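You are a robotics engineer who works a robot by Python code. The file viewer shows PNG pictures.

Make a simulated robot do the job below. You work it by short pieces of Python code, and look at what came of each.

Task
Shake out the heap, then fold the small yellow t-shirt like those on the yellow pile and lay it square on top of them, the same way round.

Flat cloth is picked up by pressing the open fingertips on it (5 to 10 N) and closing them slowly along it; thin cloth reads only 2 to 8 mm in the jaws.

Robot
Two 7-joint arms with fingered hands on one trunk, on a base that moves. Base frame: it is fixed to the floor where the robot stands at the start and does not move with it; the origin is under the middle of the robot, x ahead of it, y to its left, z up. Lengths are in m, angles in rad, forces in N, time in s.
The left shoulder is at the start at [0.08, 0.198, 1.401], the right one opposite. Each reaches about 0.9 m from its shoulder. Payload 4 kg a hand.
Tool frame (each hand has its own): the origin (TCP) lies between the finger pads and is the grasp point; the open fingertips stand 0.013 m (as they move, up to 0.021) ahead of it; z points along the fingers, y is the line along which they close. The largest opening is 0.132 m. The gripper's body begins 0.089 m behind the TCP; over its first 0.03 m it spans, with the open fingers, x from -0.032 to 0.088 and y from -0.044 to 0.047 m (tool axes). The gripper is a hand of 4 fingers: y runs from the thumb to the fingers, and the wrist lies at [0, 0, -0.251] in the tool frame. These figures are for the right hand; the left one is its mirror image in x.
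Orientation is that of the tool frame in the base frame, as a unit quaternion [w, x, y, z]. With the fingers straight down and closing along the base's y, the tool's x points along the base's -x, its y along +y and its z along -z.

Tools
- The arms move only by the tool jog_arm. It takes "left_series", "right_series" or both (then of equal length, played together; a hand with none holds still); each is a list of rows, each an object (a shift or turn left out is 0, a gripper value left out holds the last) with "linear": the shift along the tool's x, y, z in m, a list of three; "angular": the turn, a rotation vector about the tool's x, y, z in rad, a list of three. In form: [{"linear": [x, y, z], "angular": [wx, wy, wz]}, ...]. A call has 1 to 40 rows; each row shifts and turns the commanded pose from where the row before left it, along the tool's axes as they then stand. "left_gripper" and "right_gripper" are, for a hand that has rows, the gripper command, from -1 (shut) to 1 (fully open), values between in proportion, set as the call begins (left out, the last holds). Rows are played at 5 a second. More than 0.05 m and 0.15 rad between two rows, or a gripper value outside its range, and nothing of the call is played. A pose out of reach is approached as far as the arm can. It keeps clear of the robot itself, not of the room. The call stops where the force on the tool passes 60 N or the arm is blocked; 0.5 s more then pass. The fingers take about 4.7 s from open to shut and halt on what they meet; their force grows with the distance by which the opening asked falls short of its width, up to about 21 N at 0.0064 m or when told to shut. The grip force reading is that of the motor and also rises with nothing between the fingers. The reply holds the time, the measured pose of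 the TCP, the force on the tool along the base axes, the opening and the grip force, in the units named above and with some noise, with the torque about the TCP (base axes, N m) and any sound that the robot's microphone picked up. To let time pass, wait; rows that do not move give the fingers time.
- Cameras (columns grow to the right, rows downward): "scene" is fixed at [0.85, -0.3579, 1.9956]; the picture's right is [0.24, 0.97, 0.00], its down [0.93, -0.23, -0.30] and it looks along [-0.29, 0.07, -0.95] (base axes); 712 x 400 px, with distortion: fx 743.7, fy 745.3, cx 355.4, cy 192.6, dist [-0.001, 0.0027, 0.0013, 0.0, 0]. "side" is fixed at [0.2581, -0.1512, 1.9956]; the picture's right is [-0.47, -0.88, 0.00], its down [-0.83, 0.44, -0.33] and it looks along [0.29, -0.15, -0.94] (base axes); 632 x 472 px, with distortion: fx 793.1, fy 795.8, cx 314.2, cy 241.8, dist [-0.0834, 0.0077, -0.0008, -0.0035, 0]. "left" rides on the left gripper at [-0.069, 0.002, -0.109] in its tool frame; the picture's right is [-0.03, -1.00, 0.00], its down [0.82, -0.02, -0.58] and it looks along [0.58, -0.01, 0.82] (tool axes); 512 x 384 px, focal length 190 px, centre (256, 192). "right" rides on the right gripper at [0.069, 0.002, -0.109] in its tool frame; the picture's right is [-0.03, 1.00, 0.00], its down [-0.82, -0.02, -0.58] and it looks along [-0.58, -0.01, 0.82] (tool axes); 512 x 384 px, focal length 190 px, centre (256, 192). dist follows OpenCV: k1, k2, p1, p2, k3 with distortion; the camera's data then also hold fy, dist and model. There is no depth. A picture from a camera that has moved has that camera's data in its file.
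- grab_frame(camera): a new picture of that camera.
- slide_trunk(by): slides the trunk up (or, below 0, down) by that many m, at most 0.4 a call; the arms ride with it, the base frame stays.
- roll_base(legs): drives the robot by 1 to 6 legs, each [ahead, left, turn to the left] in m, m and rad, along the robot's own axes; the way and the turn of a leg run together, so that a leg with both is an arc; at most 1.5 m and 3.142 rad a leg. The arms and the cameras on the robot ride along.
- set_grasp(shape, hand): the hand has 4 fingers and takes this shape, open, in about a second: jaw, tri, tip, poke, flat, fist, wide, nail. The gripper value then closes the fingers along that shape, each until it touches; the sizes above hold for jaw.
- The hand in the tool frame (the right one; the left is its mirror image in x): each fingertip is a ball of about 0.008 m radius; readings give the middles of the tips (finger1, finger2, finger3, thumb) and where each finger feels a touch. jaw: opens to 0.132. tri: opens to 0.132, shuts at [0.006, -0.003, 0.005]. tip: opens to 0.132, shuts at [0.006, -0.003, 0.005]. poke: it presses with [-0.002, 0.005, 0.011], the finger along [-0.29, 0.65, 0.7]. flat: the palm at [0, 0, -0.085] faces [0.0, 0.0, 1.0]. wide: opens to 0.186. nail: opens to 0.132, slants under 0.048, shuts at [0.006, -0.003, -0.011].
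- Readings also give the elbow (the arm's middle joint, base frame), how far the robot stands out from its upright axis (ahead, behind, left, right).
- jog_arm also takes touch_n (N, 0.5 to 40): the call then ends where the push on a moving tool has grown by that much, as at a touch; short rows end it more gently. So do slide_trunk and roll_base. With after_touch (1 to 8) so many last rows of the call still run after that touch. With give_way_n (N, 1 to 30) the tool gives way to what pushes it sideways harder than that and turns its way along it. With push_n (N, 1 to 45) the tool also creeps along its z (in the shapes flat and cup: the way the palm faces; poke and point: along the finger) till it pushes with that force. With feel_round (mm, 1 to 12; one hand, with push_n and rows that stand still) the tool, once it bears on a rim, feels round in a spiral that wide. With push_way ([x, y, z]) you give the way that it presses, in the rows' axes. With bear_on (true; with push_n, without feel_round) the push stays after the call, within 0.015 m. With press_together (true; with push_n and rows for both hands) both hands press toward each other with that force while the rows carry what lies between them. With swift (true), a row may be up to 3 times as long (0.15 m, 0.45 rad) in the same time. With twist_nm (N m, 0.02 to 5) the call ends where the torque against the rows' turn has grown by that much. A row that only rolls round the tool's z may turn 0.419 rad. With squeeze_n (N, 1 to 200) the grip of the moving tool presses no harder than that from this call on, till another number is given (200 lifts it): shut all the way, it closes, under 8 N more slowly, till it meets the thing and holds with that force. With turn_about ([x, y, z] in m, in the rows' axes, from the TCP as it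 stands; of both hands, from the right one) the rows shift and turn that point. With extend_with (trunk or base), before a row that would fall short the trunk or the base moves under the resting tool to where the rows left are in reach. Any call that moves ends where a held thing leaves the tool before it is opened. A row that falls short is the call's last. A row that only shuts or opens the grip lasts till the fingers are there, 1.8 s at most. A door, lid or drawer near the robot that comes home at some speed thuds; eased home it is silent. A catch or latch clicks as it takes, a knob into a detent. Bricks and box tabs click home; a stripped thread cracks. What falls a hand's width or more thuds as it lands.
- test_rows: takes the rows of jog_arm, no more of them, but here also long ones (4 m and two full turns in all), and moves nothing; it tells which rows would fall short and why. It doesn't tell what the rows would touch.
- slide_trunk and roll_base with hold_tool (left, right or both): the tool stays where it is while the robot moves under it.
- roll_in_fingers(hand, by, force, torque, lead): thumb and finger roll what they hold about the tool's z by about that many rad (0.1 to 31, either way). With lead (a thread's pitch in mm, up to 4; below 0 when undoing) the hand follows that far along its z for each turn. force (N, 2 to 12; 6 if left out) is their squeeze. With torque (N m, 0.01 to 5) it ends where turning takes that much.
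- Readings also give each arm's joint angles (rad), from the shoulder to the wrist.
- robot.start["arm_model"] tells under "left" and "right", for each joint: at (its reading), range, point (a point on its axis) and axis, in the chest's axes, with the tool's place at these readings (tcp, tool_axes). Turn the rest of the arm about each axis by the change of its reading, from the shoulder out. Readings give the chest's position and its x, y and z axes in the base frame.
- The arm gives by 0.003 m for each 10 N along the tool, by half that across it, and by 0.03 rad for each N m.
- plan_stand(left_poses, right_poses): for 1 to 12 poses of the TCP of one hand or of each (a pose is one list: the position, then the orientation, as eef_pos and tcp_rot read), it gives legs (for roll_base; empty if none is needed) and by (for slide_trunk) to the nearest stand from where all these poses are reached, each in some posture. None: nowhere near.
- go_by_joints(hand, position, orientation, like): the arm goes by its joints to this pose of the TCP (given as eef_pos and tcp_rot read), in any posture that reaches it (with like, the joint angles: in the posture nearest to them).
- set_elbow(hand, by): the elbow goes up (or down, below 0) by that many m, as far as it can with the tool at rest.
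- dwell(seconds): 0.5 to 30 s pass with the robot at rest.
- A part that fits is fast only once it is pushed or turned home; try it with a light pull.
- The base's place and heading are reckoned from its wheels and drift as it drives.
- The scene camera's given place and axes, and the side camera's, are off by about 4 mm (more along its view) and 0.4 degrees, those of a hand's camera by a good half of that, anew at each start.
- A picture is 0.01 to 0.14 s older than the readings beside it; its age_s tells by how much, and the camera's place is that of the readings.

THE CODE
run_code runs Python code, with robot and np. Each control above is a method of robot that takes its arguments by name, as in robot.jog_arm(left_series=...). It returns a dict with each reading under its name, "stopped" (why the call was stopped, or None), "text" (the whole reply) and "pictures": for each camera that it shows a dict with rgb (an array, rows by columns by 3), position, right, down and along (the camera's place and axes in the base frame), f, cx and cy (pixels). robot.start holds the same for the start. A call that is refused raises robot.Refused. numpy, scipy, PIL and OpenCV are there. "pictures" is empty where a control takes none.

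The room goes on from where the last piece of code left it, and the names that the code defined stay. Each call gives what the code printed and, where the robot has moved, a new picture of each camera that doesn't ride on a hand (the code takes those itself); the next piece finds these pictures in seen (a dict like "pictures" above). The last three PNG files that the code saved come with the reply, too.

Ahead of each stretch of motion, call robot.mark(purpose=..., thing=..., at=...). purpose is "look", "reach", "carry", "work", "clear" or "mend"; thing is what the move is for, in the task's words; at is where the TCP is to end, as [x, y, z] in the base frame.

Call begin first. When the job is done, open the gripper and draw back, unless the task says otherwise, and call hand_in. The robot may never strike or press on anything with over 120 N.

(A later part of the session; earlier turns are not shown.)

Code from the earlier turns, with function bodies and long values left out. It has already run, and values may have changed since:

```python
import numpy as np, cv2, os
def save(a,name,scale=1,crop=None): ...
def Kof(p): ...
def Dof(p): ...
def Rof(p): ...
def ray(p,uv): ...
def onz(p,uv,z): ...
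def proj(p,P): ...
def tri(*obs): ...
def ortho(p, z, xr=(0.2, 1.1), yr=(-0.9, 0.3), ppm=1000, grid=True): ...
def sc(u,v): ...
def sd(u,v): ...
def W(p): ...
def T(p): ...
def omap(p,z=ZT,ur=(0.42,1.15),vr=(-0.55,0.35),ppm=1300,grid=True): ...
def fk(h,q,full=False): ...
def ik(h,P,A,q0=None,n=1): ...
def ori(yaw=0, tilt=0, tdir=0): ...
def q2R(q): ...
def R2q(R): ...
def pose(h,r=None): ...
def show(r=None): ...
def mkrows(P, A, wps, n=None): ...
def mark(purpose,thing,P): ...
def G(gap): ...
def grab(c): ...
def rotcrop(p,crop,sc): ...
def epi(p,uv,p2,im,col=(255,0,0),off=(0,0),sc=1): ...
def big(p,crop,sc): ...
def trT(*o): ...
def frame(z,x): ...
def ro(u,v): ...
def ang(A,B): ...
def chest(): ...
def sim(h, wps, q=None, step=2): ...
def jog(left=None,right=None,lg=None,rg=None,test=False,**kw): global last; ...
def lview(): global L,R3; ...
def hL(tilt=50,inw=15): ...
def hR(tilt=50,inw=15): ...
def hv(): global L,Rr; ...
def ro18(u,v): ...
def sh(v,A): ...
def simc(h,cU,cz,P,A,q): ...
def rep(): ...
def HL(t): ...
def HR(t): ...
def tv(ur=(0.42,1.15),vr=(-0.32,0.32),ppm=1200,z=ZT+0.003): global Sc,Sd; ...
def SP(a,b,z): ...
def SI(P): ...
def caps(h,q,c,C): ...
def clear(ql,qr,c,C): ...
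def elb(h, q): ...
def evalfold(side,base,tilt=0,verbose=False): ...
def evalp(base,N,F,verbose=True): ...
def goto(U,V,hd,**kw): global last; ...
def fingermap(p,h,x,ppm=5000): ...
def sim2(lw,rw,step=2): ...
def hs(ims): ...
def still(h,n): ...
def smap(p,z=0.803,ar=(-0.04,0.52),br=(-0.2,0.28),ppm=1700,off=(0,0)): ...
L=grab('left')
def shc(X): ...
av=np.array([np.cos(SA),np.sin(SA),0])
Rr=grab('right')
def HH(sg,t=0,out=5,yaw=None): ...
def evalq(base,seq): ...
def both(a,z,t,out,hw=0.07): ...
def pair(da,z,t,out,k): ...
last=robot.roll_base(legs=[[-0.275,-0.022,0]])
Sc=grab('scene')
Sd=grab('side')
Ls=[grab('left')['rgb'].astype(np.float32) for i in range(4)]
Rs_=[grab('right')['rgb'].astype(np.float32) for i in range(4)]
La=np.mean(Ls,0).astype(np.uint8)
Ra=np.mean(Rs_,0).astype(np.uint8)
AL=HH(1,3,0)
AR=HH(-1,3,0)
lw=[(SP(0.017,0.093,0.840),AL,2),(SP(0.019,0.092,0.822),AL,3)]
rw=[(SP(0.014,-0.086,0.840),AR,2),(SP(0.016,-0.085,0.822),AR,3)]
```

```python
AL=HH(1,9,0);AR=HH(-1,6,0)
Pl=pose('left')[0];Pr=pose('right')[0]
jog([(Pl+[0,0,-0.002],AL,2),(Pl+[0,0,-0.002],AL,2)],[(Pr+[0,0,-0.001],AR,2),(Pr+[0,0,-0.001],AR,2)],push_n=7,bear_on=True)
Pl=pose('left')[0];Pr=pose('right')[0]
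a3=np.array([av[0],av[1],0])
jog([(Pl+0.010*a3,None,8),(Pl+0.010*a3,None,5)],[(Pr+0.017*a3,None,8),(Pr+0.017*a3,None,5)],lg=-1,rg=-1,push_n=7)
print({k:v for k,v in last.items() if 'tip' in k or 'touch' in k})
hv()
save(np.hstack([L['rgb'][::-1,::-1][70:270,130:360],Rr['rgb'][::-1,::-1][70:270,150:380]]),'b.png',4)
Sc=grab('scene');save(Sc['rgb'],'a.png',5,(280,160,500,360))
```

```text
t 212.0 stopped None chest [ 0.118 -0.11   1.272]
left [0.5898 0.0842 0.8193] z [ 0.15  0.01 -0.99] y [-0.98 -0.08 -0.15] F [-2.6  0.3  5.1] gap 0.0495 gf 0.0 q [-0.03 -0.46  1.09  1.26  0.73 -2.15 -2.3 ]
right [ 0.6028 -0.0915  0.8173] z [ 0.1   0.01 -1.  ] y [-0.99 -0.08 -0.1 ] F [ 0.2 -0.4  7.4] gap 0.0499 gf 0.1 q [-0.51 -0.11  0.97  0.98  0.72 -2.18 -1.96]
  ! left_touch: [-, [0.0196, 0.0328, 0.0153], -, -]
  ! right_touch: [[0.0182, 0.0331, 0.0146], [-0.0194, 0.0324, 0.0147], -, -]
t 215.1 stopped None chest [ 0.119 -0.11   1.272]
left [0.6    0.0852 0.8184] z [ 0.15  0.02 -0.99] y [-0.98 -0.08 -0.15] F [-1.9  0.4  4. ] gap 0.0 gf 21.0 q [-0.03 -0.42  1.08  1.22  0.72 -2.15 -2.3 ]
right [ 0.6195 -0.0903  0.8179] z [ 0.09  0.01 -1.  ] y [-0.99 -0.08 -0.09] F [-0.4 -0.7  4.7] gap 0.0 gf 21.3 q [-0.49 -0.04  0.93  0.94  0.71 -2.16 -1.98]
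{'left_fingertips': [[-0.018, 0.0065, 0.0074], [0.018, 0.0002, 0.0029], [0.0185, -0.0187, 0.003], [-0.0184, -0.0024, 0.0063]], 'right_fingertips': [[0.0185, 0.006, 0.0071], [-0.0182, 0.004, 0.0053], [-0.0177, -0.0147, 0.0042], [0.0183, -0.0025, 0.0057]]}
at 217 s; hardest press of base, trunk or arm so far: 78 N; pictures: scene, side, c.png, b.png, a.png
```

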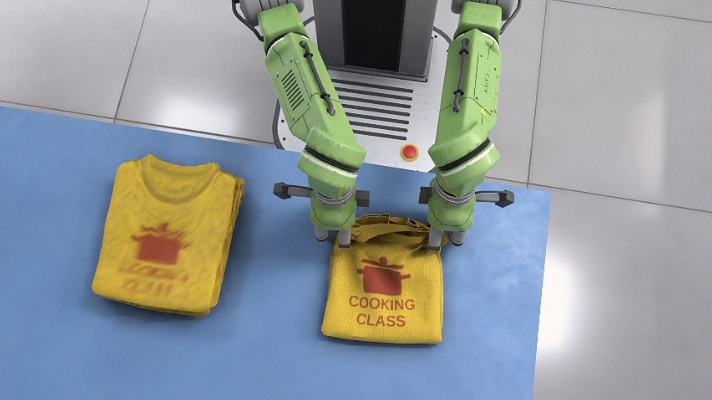

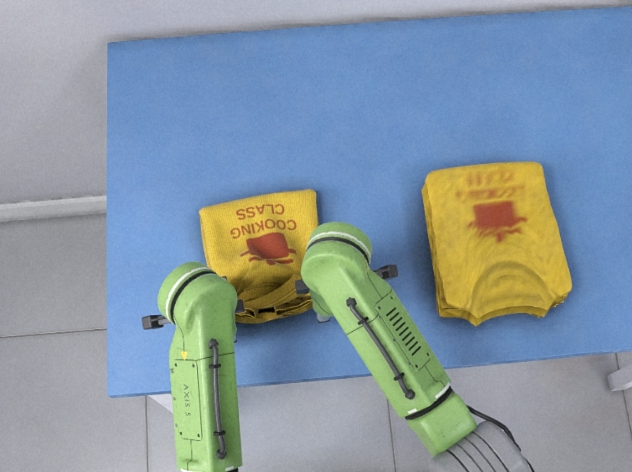

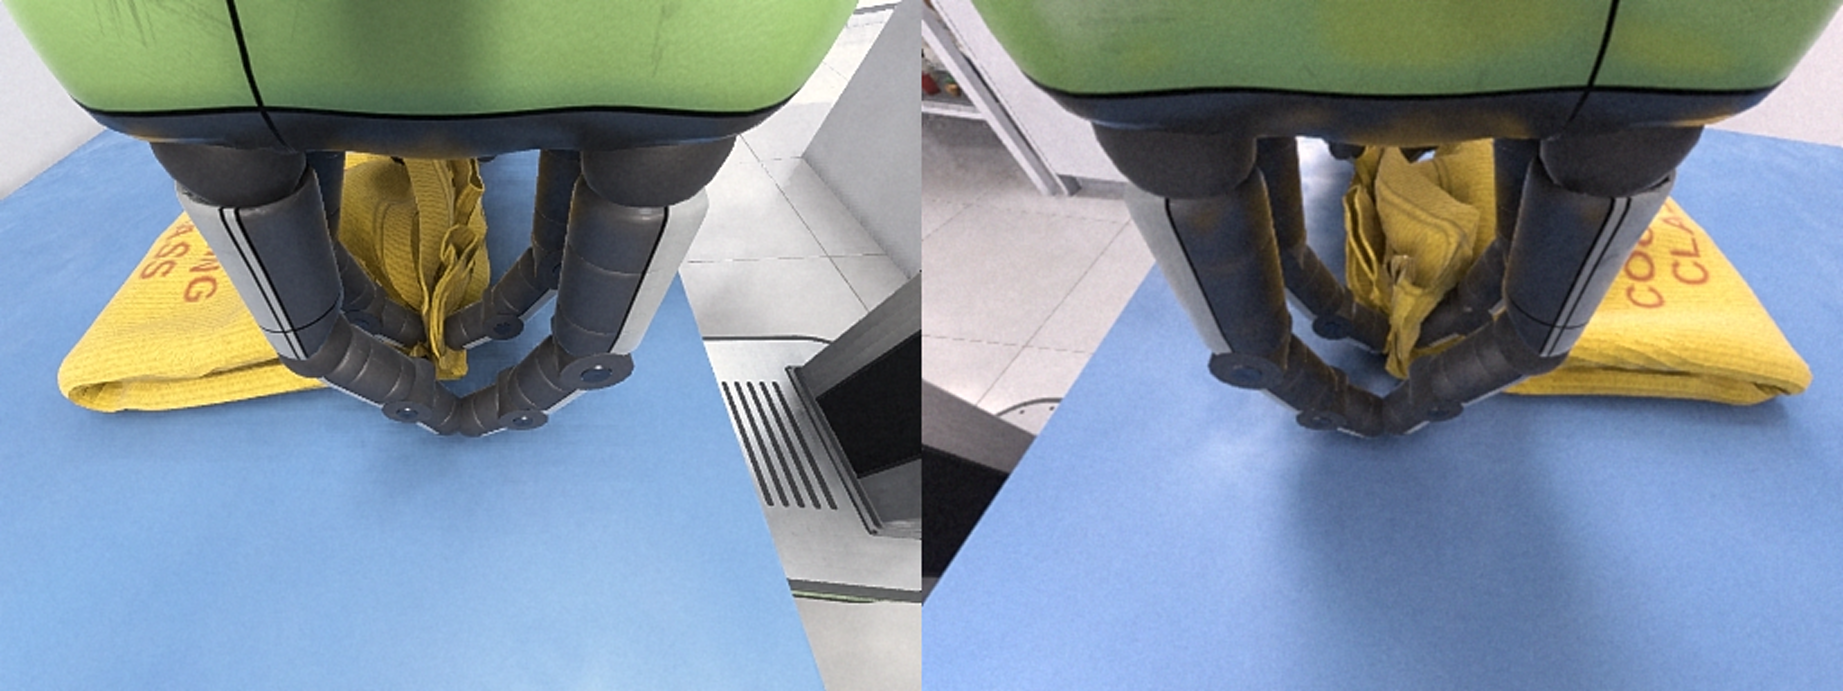

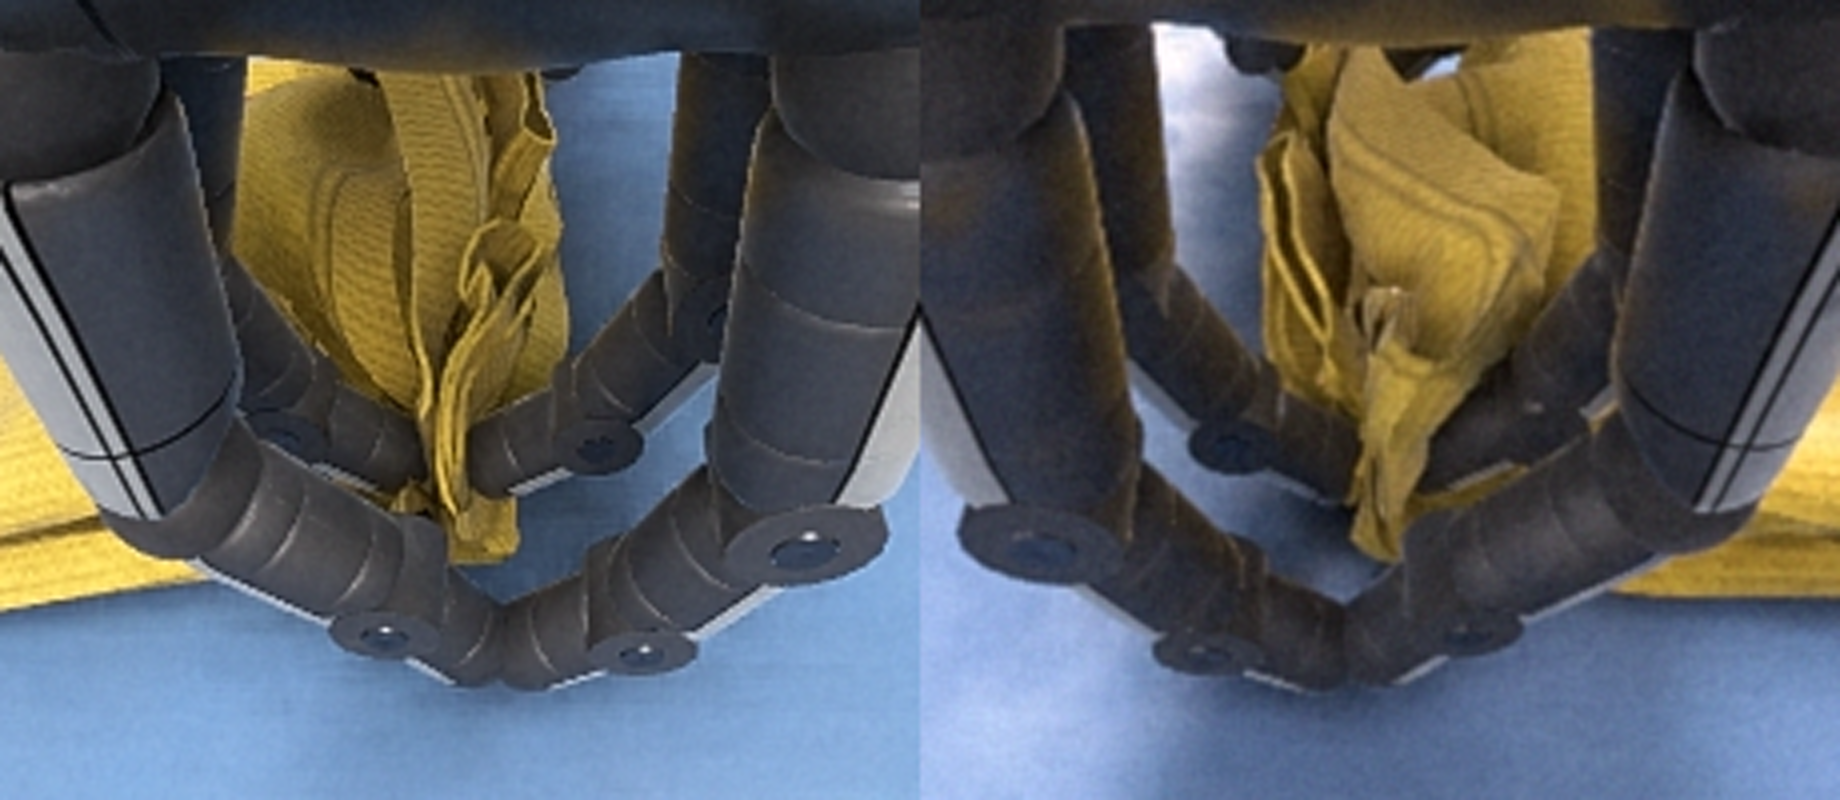

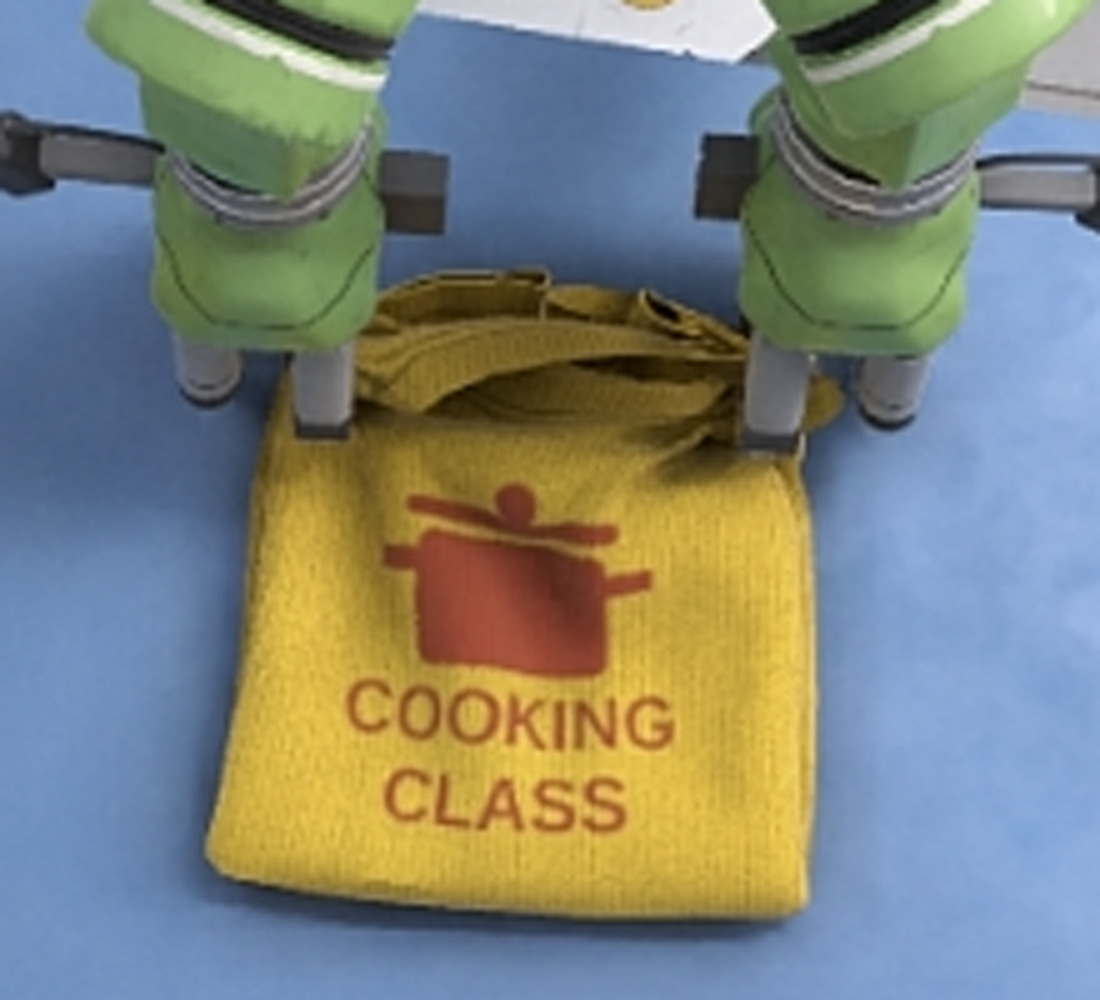

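```python
print(SI(pose('left')[0]),SI(pose('right')[0]))
save(np.hstack([omap(p,0.855,(0.5,0.86),(-0.52,-0.18),2000) for p in (grab('scene'),grab('side'))]),'a.png')
```

```text
[0.02884271 0.0921474 ] [ 0.03358531 -0.08445041]
at 219 s; hardest press of base, trunk or arm so far: 78 N; pictures: a.png
```

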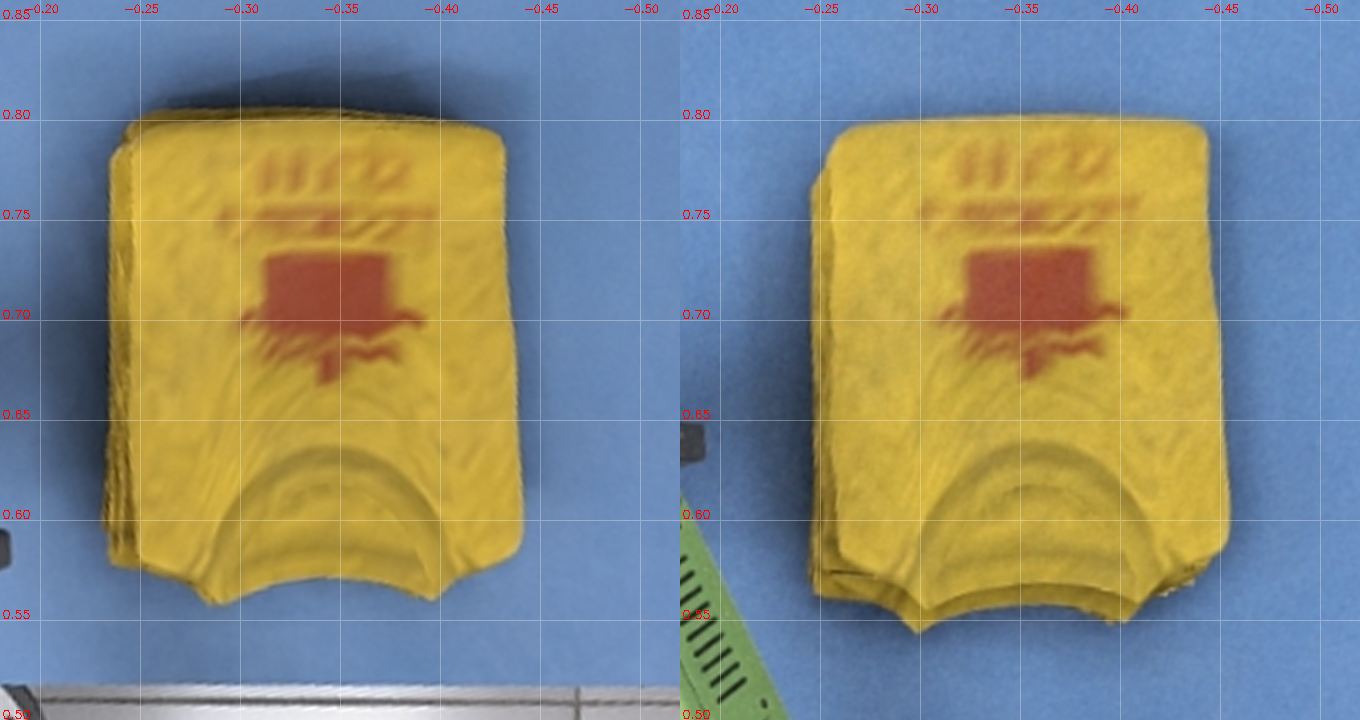

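```python
YP=1.2
def PH(U,z,t,Vc=-0.349,hw=0.089,out=0,yaw=YP):
    y=np.radians(yaw);c=np.array([U,Vc+(U-0.62)*np.tan(y),z]);b=np.array([-np.sin(y),np.cos(y),0])
    return (c+hw*b,HH(1,t,out,yaw),c-hw*b,HH(-1,t,out,yaw))
seq=[PH(0.62,0.885,30),PH(0.66,0.96,28),PH(0.73,1.02,25),PH(0.80,1.06,25),PH(0.80,1.08,25)]
for base in [(0.15,-0.35,0,1.272),(0.2,-0.35,0,1.272),(0.15,-0.35,0,1.35),(0.2,-0.35,0,1.35)]:
    print(base);evalq(base,seq)
lw=[(SP(0.034,0.092,0.86),HH(1,12,0),4),(SP(0.07,0.092,0.96),HH(1,20,0),6),(SP(0.125,0.092,1.075),HH(1,28,0),8)]
rw=[(SP(0.038,-0.085,0.86),HH(-1,10,0),4),(SP(0.072,-0.085,0.96),HH(-1,20,0),6),(SP(0.125,-0.085,1.075),HH(-1,28,0),8)]
sim2(lw,rw)
```

```text
(0.15, -0.35, 0, 1.272)
  e 0.000 0.000 clear 0.058 [-0.    0.23] [0.   0.23] [-0.4  -0.54  0.89  1.74  0.43 -1.96 -2.14] [-0.37 -0.51  0.85  1.77  0.47 -1.96 -2.2 ]
  e 0.000 0.000 clear 0.058 [0.02 0.22] [0.02 0.22] [-0.34 -0.4   1.12  1.54  0.64 -2.26 -2.05] [-0.32 -0.36  1.08  1.56  0.67 -2.26 -2.09]
  e 0.000 0.000 clear 0.058 [0.07 0.2 ] [0.08 0.2 ] [-0.27 -0.05  1.19  1.17  0.8  -2.43 -1.99] [-0.26 -0.02  1.15  1.19  0.83 -2.43 -2.02]
  e 0.000 0.000 clear 0.058 [0.13 0.19] [0.13 0.18] [-0.23  0.32  1.04  0.94  0.79 -2.38 -2.05] [-0.23  0.34  1.    0.95  0.81 -2.38 -2.08]
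  e 0.000 0.000 clear 0.058 [0.13 0.19] [0.14 0.18] [-0.23  0.35  1.08  0.89  0.82 -2.43 -2.02] [-0.23  0.38  1.03  0.91  0.84 -2.43 -2.05]
(0.2, -0.35, 0, 1.272)
  e 0.000 0.000 clear 0.058 [-0.02  0.25] [-0.01  0.24] [-0.48 -0.68  0.85  1.92  0.41 -1.98 -2.06] [-0.45 -0.65  0.81  1.94  0.44 -1.98 -2.12]
  e 0.000 0.000 clear 0.058 [-0.01  0.23] [-0.    0.23] [-0.4  -0.57  1.14  1.71  0.65 -2.31 -1.97] [-0.38 -0.54  1.1   1.73  0.68 -2.32 -2.01]
  e 0.000 0.000 clear 0.058 [0.04 0.21] [0.04 0.21] [-0.31 -0.27  1.32  1.3   0.85 -2.51 -1.9 ] [-0.3  -0.24  1.28  1.32  0.88 -2.52 -1.93]
  e 0.000 0.000 clear 0.058 [0.09 0.2 ] [0.1  0.19] [-0.25  0.09  1.22  1.04  0.87 -2.51 -1.94] [-0.26  0.12  1.18  1.06  0.89 -2.51 -1.97]
  e 0.000 0.000 clear 0.058 [0.1  0.19] [0.1  0.19] [-0.25  0.12  1.27  0.99  0.91 -2.56 -1.91] [-0.26  0.15  1.23  1.    0.93 -2.56 -1.93]
(0.15, -0.35, 0, 1.35)
  e 0.000 0.000 clear 0.058 [-0.    0.23] [0.   0.23] [-0.4  -0.55  0.76  1.64  0.29 -1.65 -2.24] [-0.37 -0.52  0.72  1.66  0.32 -1.65 -2.3 ]
  e 0.000 0.000 clear 0.058 [0.01 0.22] [0.02 0.22] [-0.34 -0.43  0.94  1.54  0.47 -1.96 -2.19] [-0.32 -0.4   0.91  1.56  0.5  -1.96 -2.24]
  e 0.000 0.000 clear 0.058 [0.06 0.2 ] [0.06 0.2 ] [-0.27 -0.12  1.02  1.25  0.63 -2.16 -2.14] [-0.27 -0.09  0.98  1.27  0.65 -2.16 -2.18]
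  e 0.000 0.000 clear 0.058 [0.11 0.19] [0.12 0.19] [-0.23  0.21  0.93  1.02  0.64 -2.15 -2.18] [-0.23  0.24  0.89  1.03  0.66 -2.15 -2.22]
  e 0.000 0.000 clear 0.058 [0.12 0.19] [0.12 0.19] [-0.23  0.23  0.97  1.    0.68 -2.21 -2.15] [-0.23  0.26  0.92  1.01  0.69 -2.21 -2.19]
(0.2, -0.35, 0, 1.35)
  e 0.000 0.000 clear 0.058 [-0.02  0.25] [-0.01  0.24] [-0.48 -0.68  0.73  1.8   0.25 -1.66 -2.15] [-0.45 -0.66  0.69  1.82  0.28 -1.65 -2.23]
  e 0.000 0.000 clear 0.058 [-0.01  0.24] [-0.    0.23] [-0.4  -0.58  0.94  1.72  0.46 -1.99 -2.12] [-0.38 -0.56  0.91  1.73  0.49 -1.99 -2.17]
  e 0.000 0.000 clear 0.058 [0.03 0.21] [0.03 0.21] [-0.31 -0.31  1.09  1.42  0.66 -2.24 -2.07] [-0.3  -0.28  1.05  1.43  0.68 -2.24 -2.11]
  e 0.000 0.000 clear 0.058 [0.08 0.2 ] [0.08 0.19] [-0.25  0.    1.05  1.17  0.7  -2.27 -2.1 ] [-0.26  0.03  1.01  1.19  0.72 -2.27 -2.13]
  e 0.000 0.000 clear 0.058 [0.08 0.2 ] [0.09 0.19] [-0.25  0.02  1.1   1.14  0.74 -2.33 -2.06] [-0.26  0.05  1.06  1.16  0.76 -2.33 -2.09]
clear 0.057 zmin 0.94 | l e0.000 [-0.03 -0.45  1.17  1.27  0.76 -2.22 -2.26] el[0.  0.2] r0.01 m0.010 | r e0.000 [-0.5  -0.1   1.02  1.01  0.72 -2.22 -1.95] el[0.06 0.2 ] r0.02 m0.011
clear 0.057 zmin 0.95 | l e0.000 [-0.03 -0.4   1.34  1.26  0.83 -2.35 -2.18] el[0.01 0.2 ] r0.02 m0.018 | r e0.000 [-0.51 -0.06  1.15  1.07  0.7  -2.31 -1.92] el[0.07 0.2 ] r0.03 m0.018
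clear 0.057 zmin 0.98 | l e0.000 [-0.02 -0.14  1.46  1.07  0.89 -2.45 -2.12] el[0.05 0.2 ] r0.02 m0.016 | r e0.000 [-0.49  0.19  1.2   0.95  0.71 -2.39 -1.93] el[0.11 0.18] r0.02 m0.016
at 219 s; hardest press of base, trunk or arm so far: 78 N; pictures: none, as the robot has not moved
```

```python
mark('carry','small yellow t-shirt',(0.62,-0.349,0.885))
jog(lw[:2],rw[:2])
hv()
print({k:v for k,v in last.items() if 'tip' in k or 'touch' in k})
```

```text
t 222.1 stopped None chest [ 0.12  -0.11   1.272]
left [0.6416 0.0879 0.9576] z [ 0.34  0.03 -0.94] y [-0.94 -0.08 -0.34] F [-1.4 -0.9 -0.4] gap 0.0 gf 21.0 q [-0.03 -0.41  1.34  1.26  0.83 -2.34 -2.18]
right [ 0.6582 -0.087   0.9573] z [ 0.34  0.02 -0.94] y [-0.94 -0.09 -0.34] F [ 0.7 -2.   0.7] gap 0.0 gf 21.5 q [-0.52 -0.07  1.16  1.06  0.69 -2.31 -1.92]
{'left_fingertips': [[-0.018, 0.0065, 0.0074], [0.018, 0.0002, 0.0029], [0.0177, -0.0192, 0.0044], [-0.0184, -0.0024, 0.0063]], 'right_fingertips': [[0.0185, 0.006, 0.0071], [-0.0179, 0.0028, 0.0054], [-0.0177, -0.0147, 0.0042], [0.0183, -0.0025, 0.0057]]}
at 223 s; hardest press of base, trunk or arm so far: 78 N; pictures: scene, side, c.png
```

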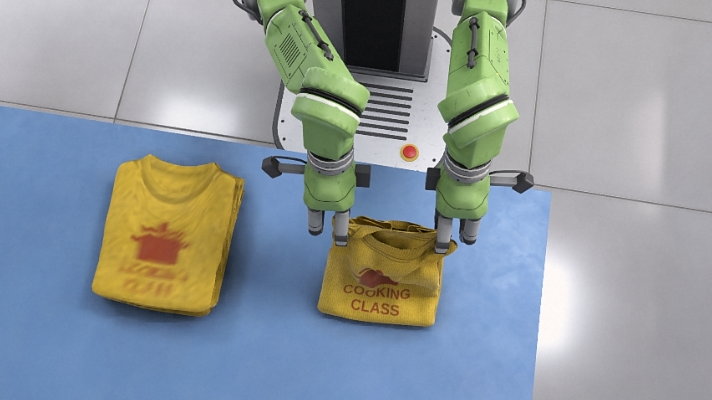

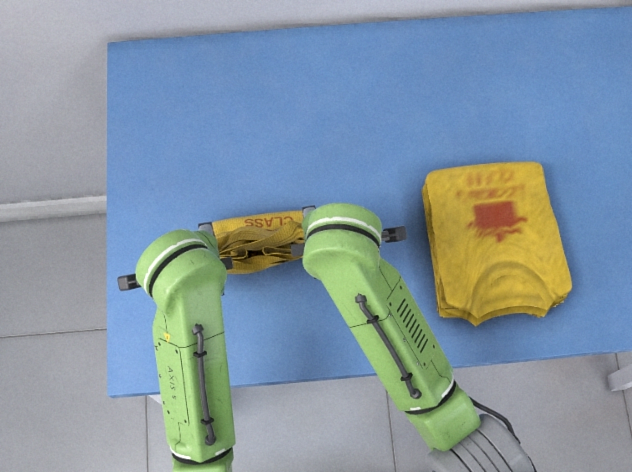

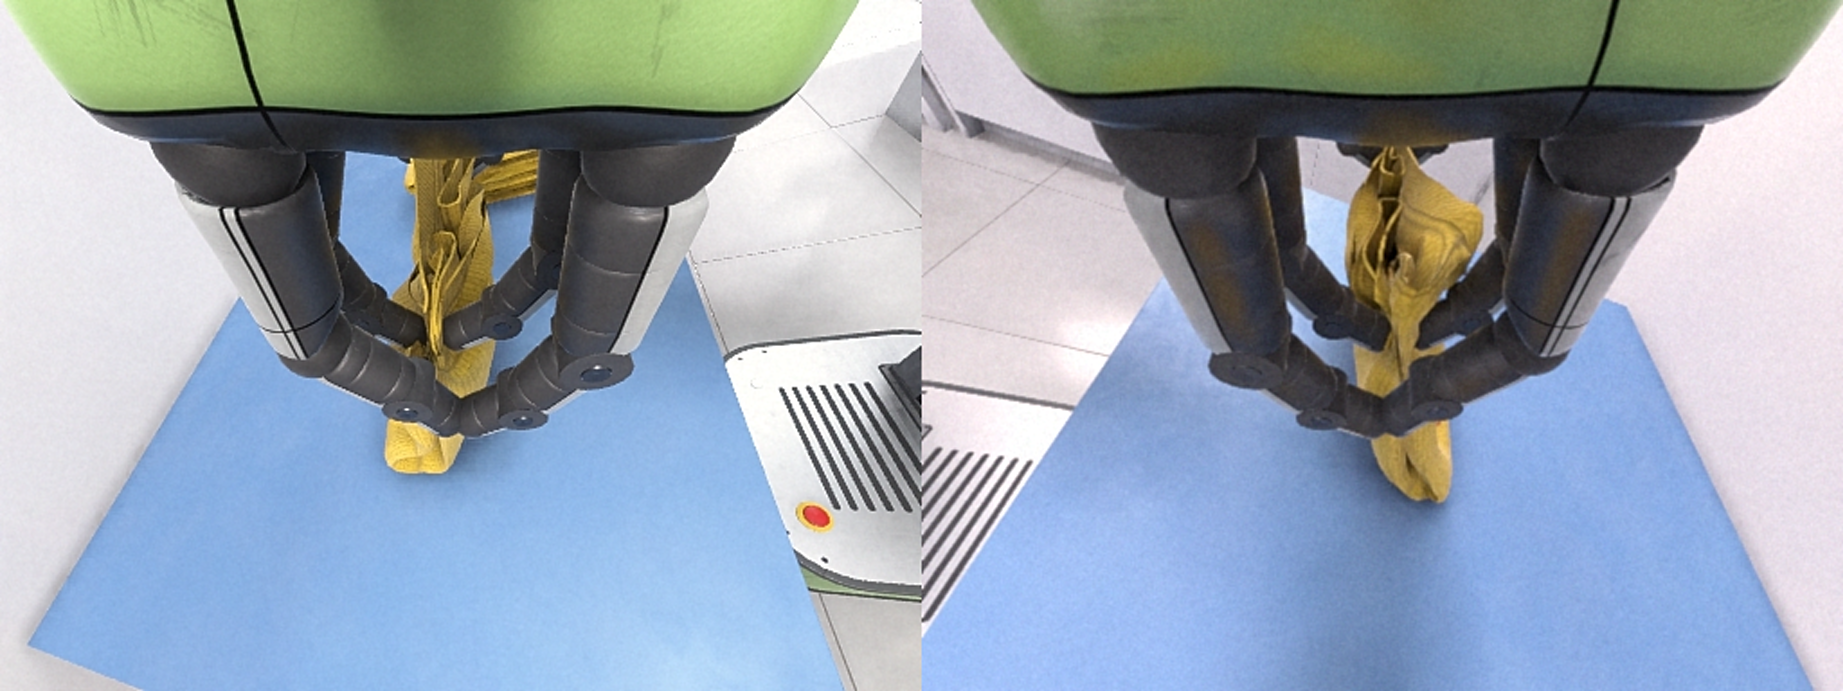

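```python
def PC(c,t,yaw=YP,hw=0.089,out=0):
    y=np.radians(yaw);c=np.array(c,float);b=np.array([-np.sin(y),np.cos(y),0])
    return (c+hw*b,HH(1,t,out,yaw),c-hw*b,HH(-1,t,out,yaw))
def WP(items):
    return [(p[0],p[1],n) for p,n in items],[(p[2],p[3],n) for p,n in items]
lw,rw=WP([(PC((0.69,-0.015,1.025),23,4),5),(PC((0.735,-0.06,1.07),25,2.5),5),(PC((0.762,-0.106,1.088),25),5)])
sim2(lw,rw);r=jog(lw,rw,test=True)
if 'every row is in reach' in r['text']:
    jog(lw,rw)
    hv()
```

```text
clear 0.056 zmin 0.99 | l e0.000 [-0.07 -0.2   1.41  1.07  0.87 -2.43 -2.11] el[0.04 0.2 ] r0.01 m0.016 | r e0.000 [-0.45  0.08  1.21  0.96  0.75 -2.39 -1.93] el[0.09 0.19] r0.01 m0.016
clear 0.058 zmin 1.02 | l e0.000 [-0.16  0.08  1.35  0.89  0.84 -2.42 -2.07] el[0.09 0.2 ] r0.01 m0.016 | r e0.000 [-0.33  0.23  1.2   0.88  0.79 -2.41 -1.99] el[0.11 0.18] r0.01 m0.015
clear 0.058 zmin 1.03 | l e0.000 [-0.24  0.29  1.24  0.76  0.78 -2.38 -2.05] el[0.13 0.19] r0.00 m0.011 | r e0.000 [-0.22  0.32  1.17  0.83  0.83 -2.42 -2.05] el[0.13 0.18] r0.00 m0.011
every row is in reach
t 228.4 stopped None chest [ 0.121 -0.11   1.272]
left [ 0.7595 -0.018   1.0876] z [ 0.42  0.01 -0.91] y [-0.91 -0.02 -0.42] F [-1.   0.  -1.5] gap 0.0 gf 20.2 q [-0.24  0.27  1.27  0.75  0.78 -2.38 -2.05]
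right [ 0.7628 -0.1965  1.0877] z [ 0.43  0.02 -0.9 ] y [-0.9  -0.02 -0.43] F [ 2.1 -2.1  0.5] gap 0.0 gf 21.4 q [-0.22  0.29  1.21  0.83  0.84 -2.42 -2.06]
at 229 s; hardest press of base, trunk or arm so far: 78 N; pictures: scene, side, c.png
```

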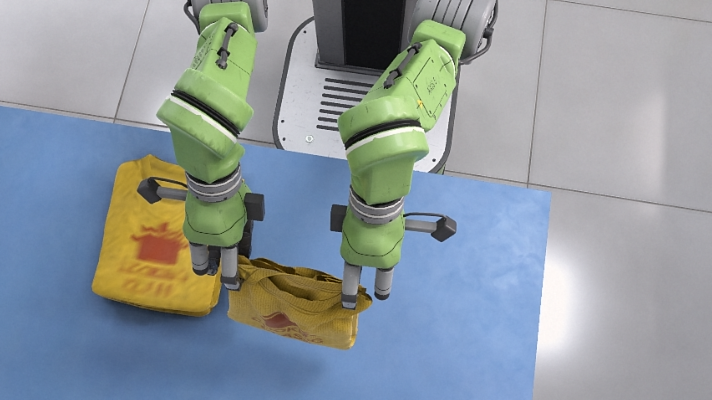

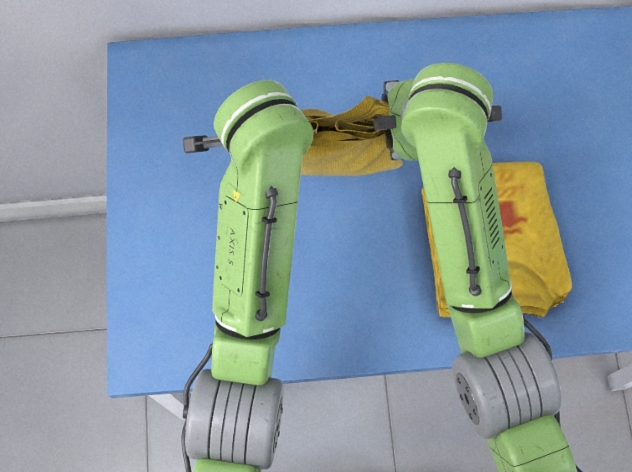

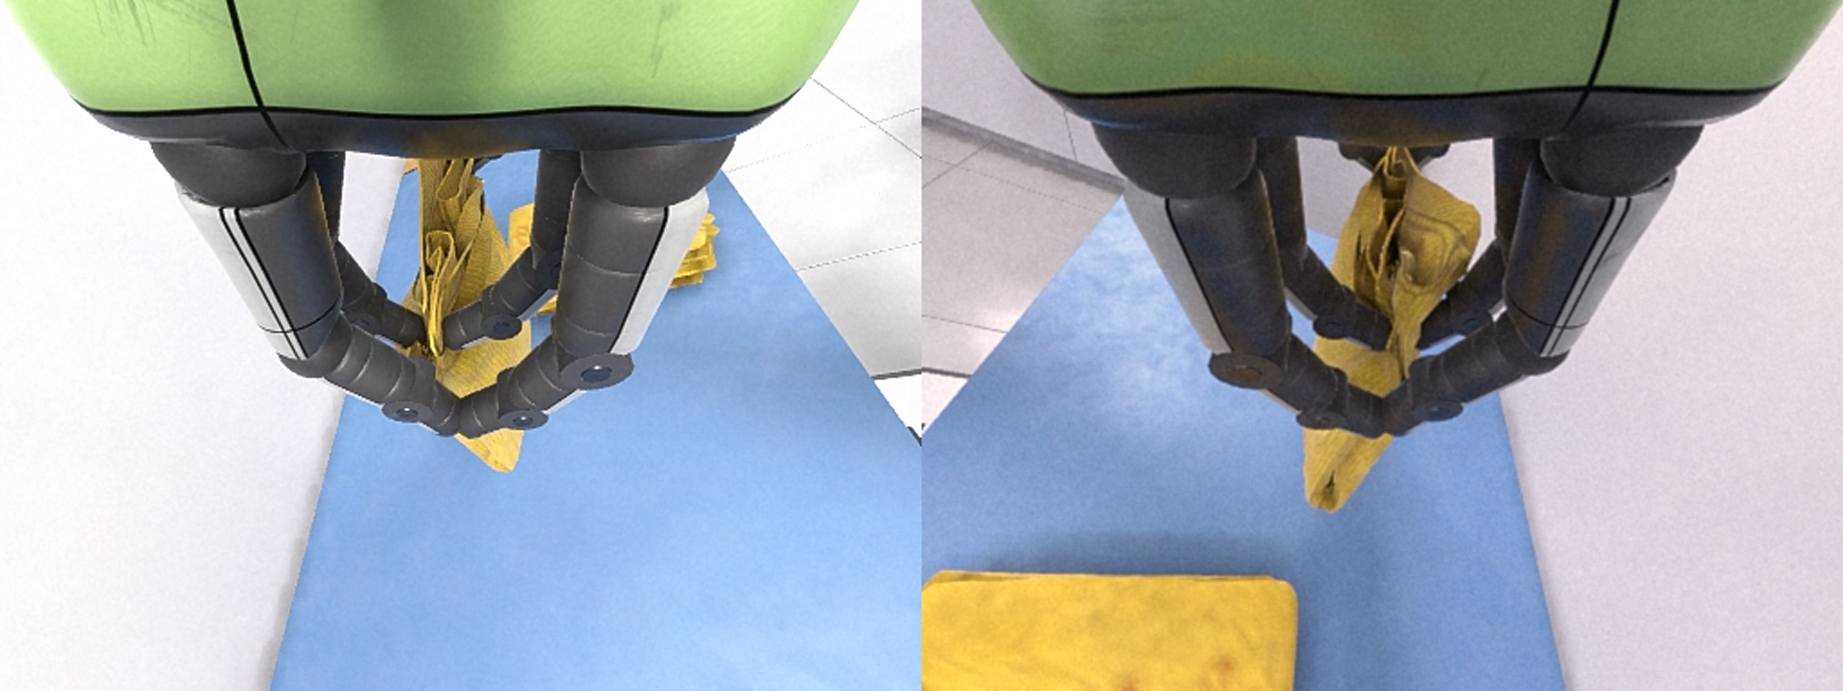

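```python
Sc=grab('scene');Sd=grab('side')
save(Sc['rgb'],'a.png',5,(180,220,420,380))
save(Sd['rgb'],'b.png',5,(240,60,480,220))
save(np.hstack([omap(L,0.855,(0.5,0.9),(-0.5,-0.1),1700),omap(Rr,0.855,(0.5,0.9),(-0.5,-0.1),1700)]),'c.png')
```

```text
at 231 s; hardest press of base, trunk or arm so far: 78 N; pictures: a.png, b.png, c.png
```

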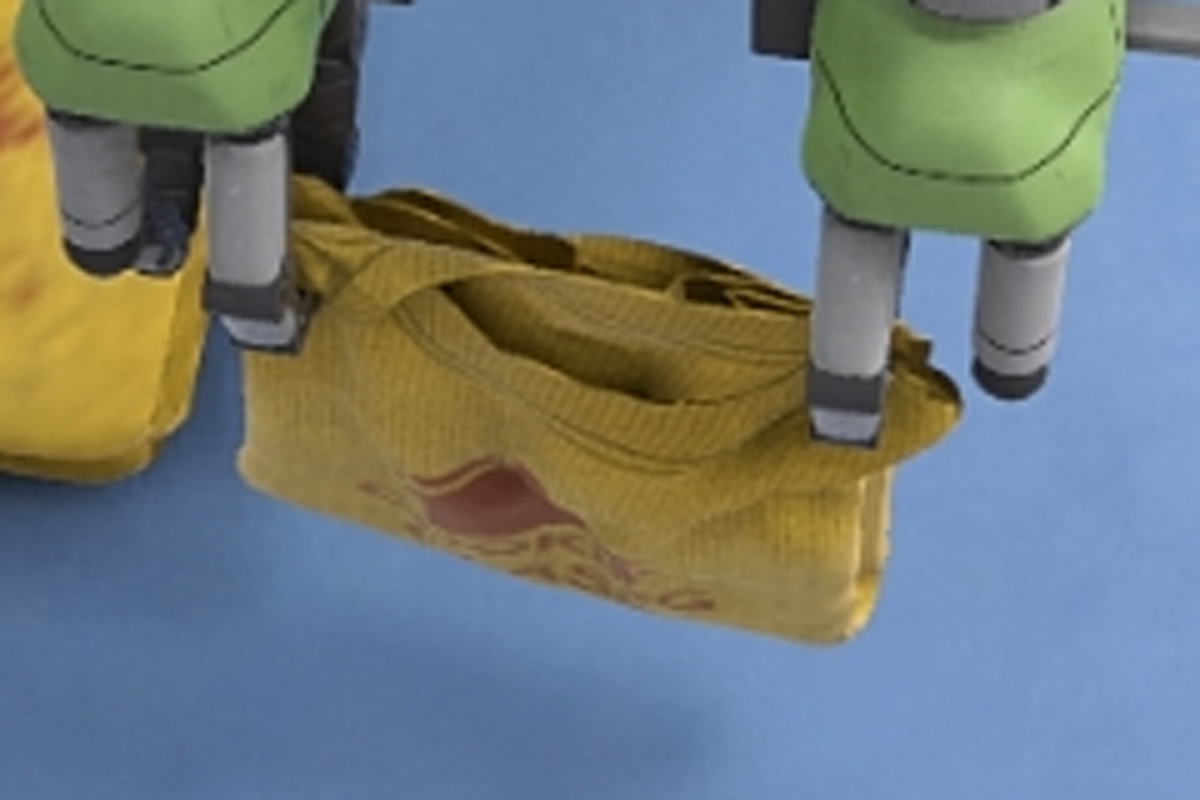

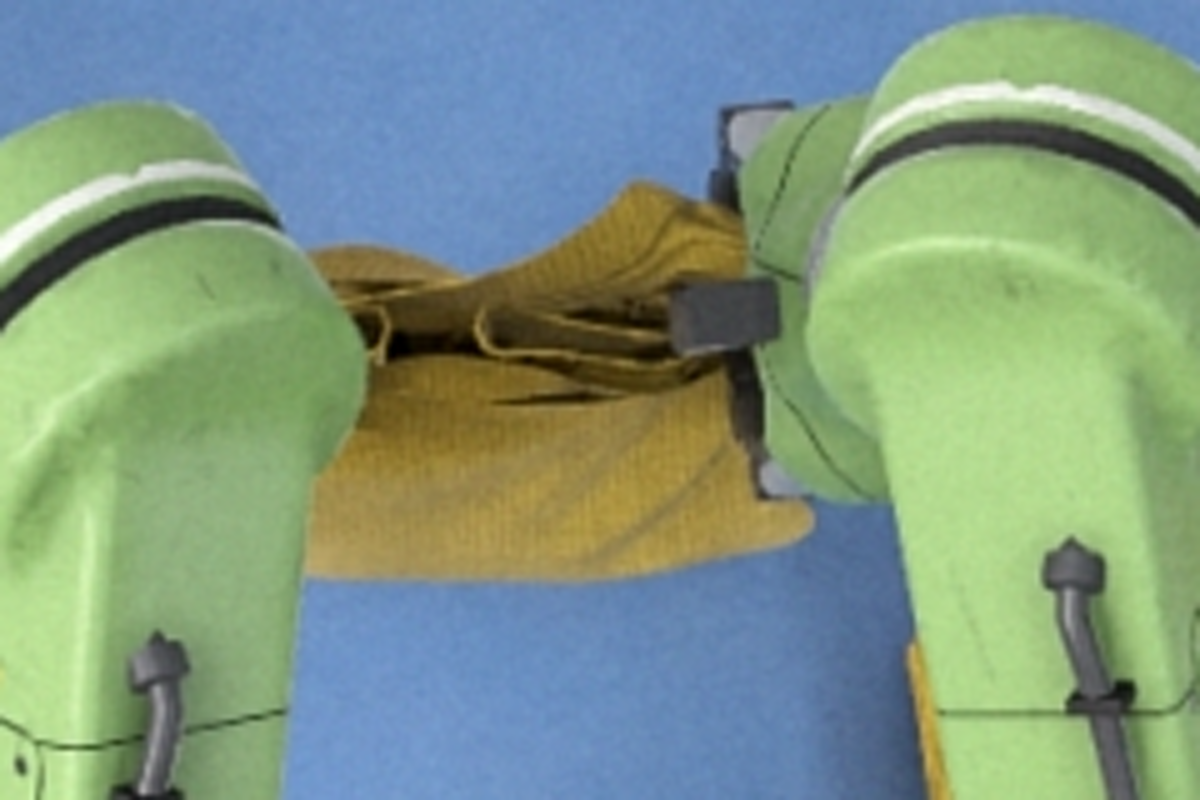

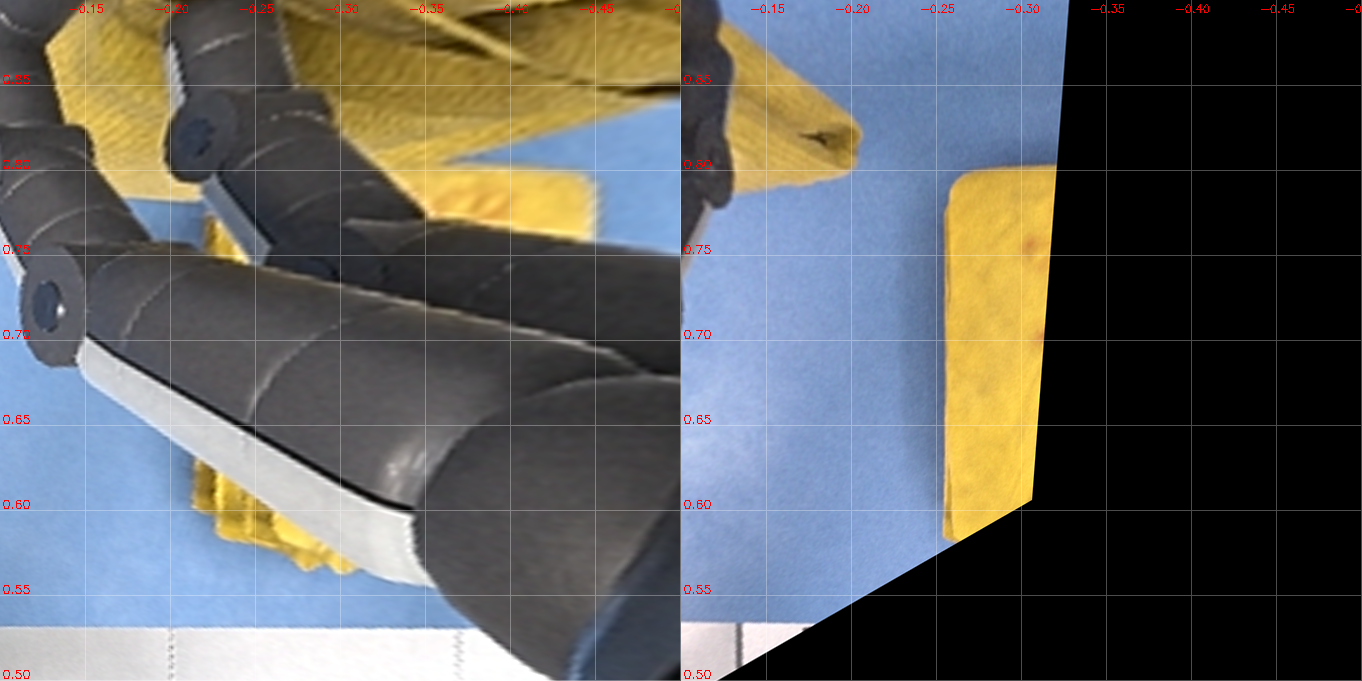

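```python
print('R scene+side',trT((Sc,(180+240/5,220+470/5)),(Sd,(240+812/5,60+520/5))))
print('R scene+hand',trT((Sc,(180+240/5,220+470/5)),(Rr,(288,100))))
print('L scene+hand',trT((Sc,(180+862/5,220+625/5)),(L,(231,122))))
for z in (0.88,0.89,0.9):
    print(z,T(onz(Sc,(180+240/5,220+470/5),z)).round(3),T(onz(Rr,(288,100),z)).round(3),T(onz(Sc,(180+862/5,220+625/5),z)).round(3),T(onz(L,(231,122),z)).round(3))
```

```text
R scene+side (array([ 0.798, -0.213,  0.885]), 0.0039)
R scene+hand (array([ 0.801, -0.21 ,  0.893]), 0.0033)
L scene+hand (array([ 0.811, -0.024,  0.893]), 0.0061)
0.88 [ 0.797 -0.21   0.88 ] [ 0.807 -0.209  0.88 ] [ 0.812 -0.019  0.88 ] [ 0.812 -0.033  0.88 ]
0.89 [ 0.798 -0.208  0.89 ] [ 0.804 -0.211  0.89 ] [ 0.813 -0.019  0.89 ] [ 0.809 -0.03   0.89 ]
0.9 [ 0.799 -0.206  0.9  ] [ 0.801 -0.213  0.9  ] [ 0.814 -0.018  0.9  ] [ 0.805 -0.027  0.9  ]
at 231 s; hardest press of base, trunk or arm so far: 78 N; pictures: none, as the robot has not moved
```

```python
last=robot.roll_base(legs=[[0.012,-0.224,0]]);rep()
last=robot.dwell(seconds=0.8)
Sc=grab('scene');Sd=grab('side');hv()
save(np.hstack([omap(L,0.855,(0.5,0.9),(-0.55,-0.15),1700),omap(Rr,0.855,(0.5,0.9),(-0.55,-0.15),1700)]),'b.png')
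save(Sc['rgb'],'a.png',5,(0,150,260,360))
```

```text
t 239.5 stopped None chest [ 0.134 -0.341  1.272]
left [ 0.772  -0.2476  1.0877] z [ 0.42  0.02 -0.91] y [-0.91 -0.02 -0.42] F [-1.4 -0.3 -0.2] gap 0.0 gf 21.4 q [-0.24  0.27  1.27  0.75  0.78 -2.38 -2.05]
right [ 0.7757 -0.4256  1.0872] z [ 0.43  0.02 -0.9 ] y [-0.9  -0.02 -0.43] F [1.1 0.4 0.2] gap 0.0 gf 21.1 q [-0.22  0.29  1.2   0.83  0.83 -2.42 -2.06]
at 241 s; hardest press of base, trunk or arm so far: 78 N; pictures: scene, side, c.png, b.png, a.png
```

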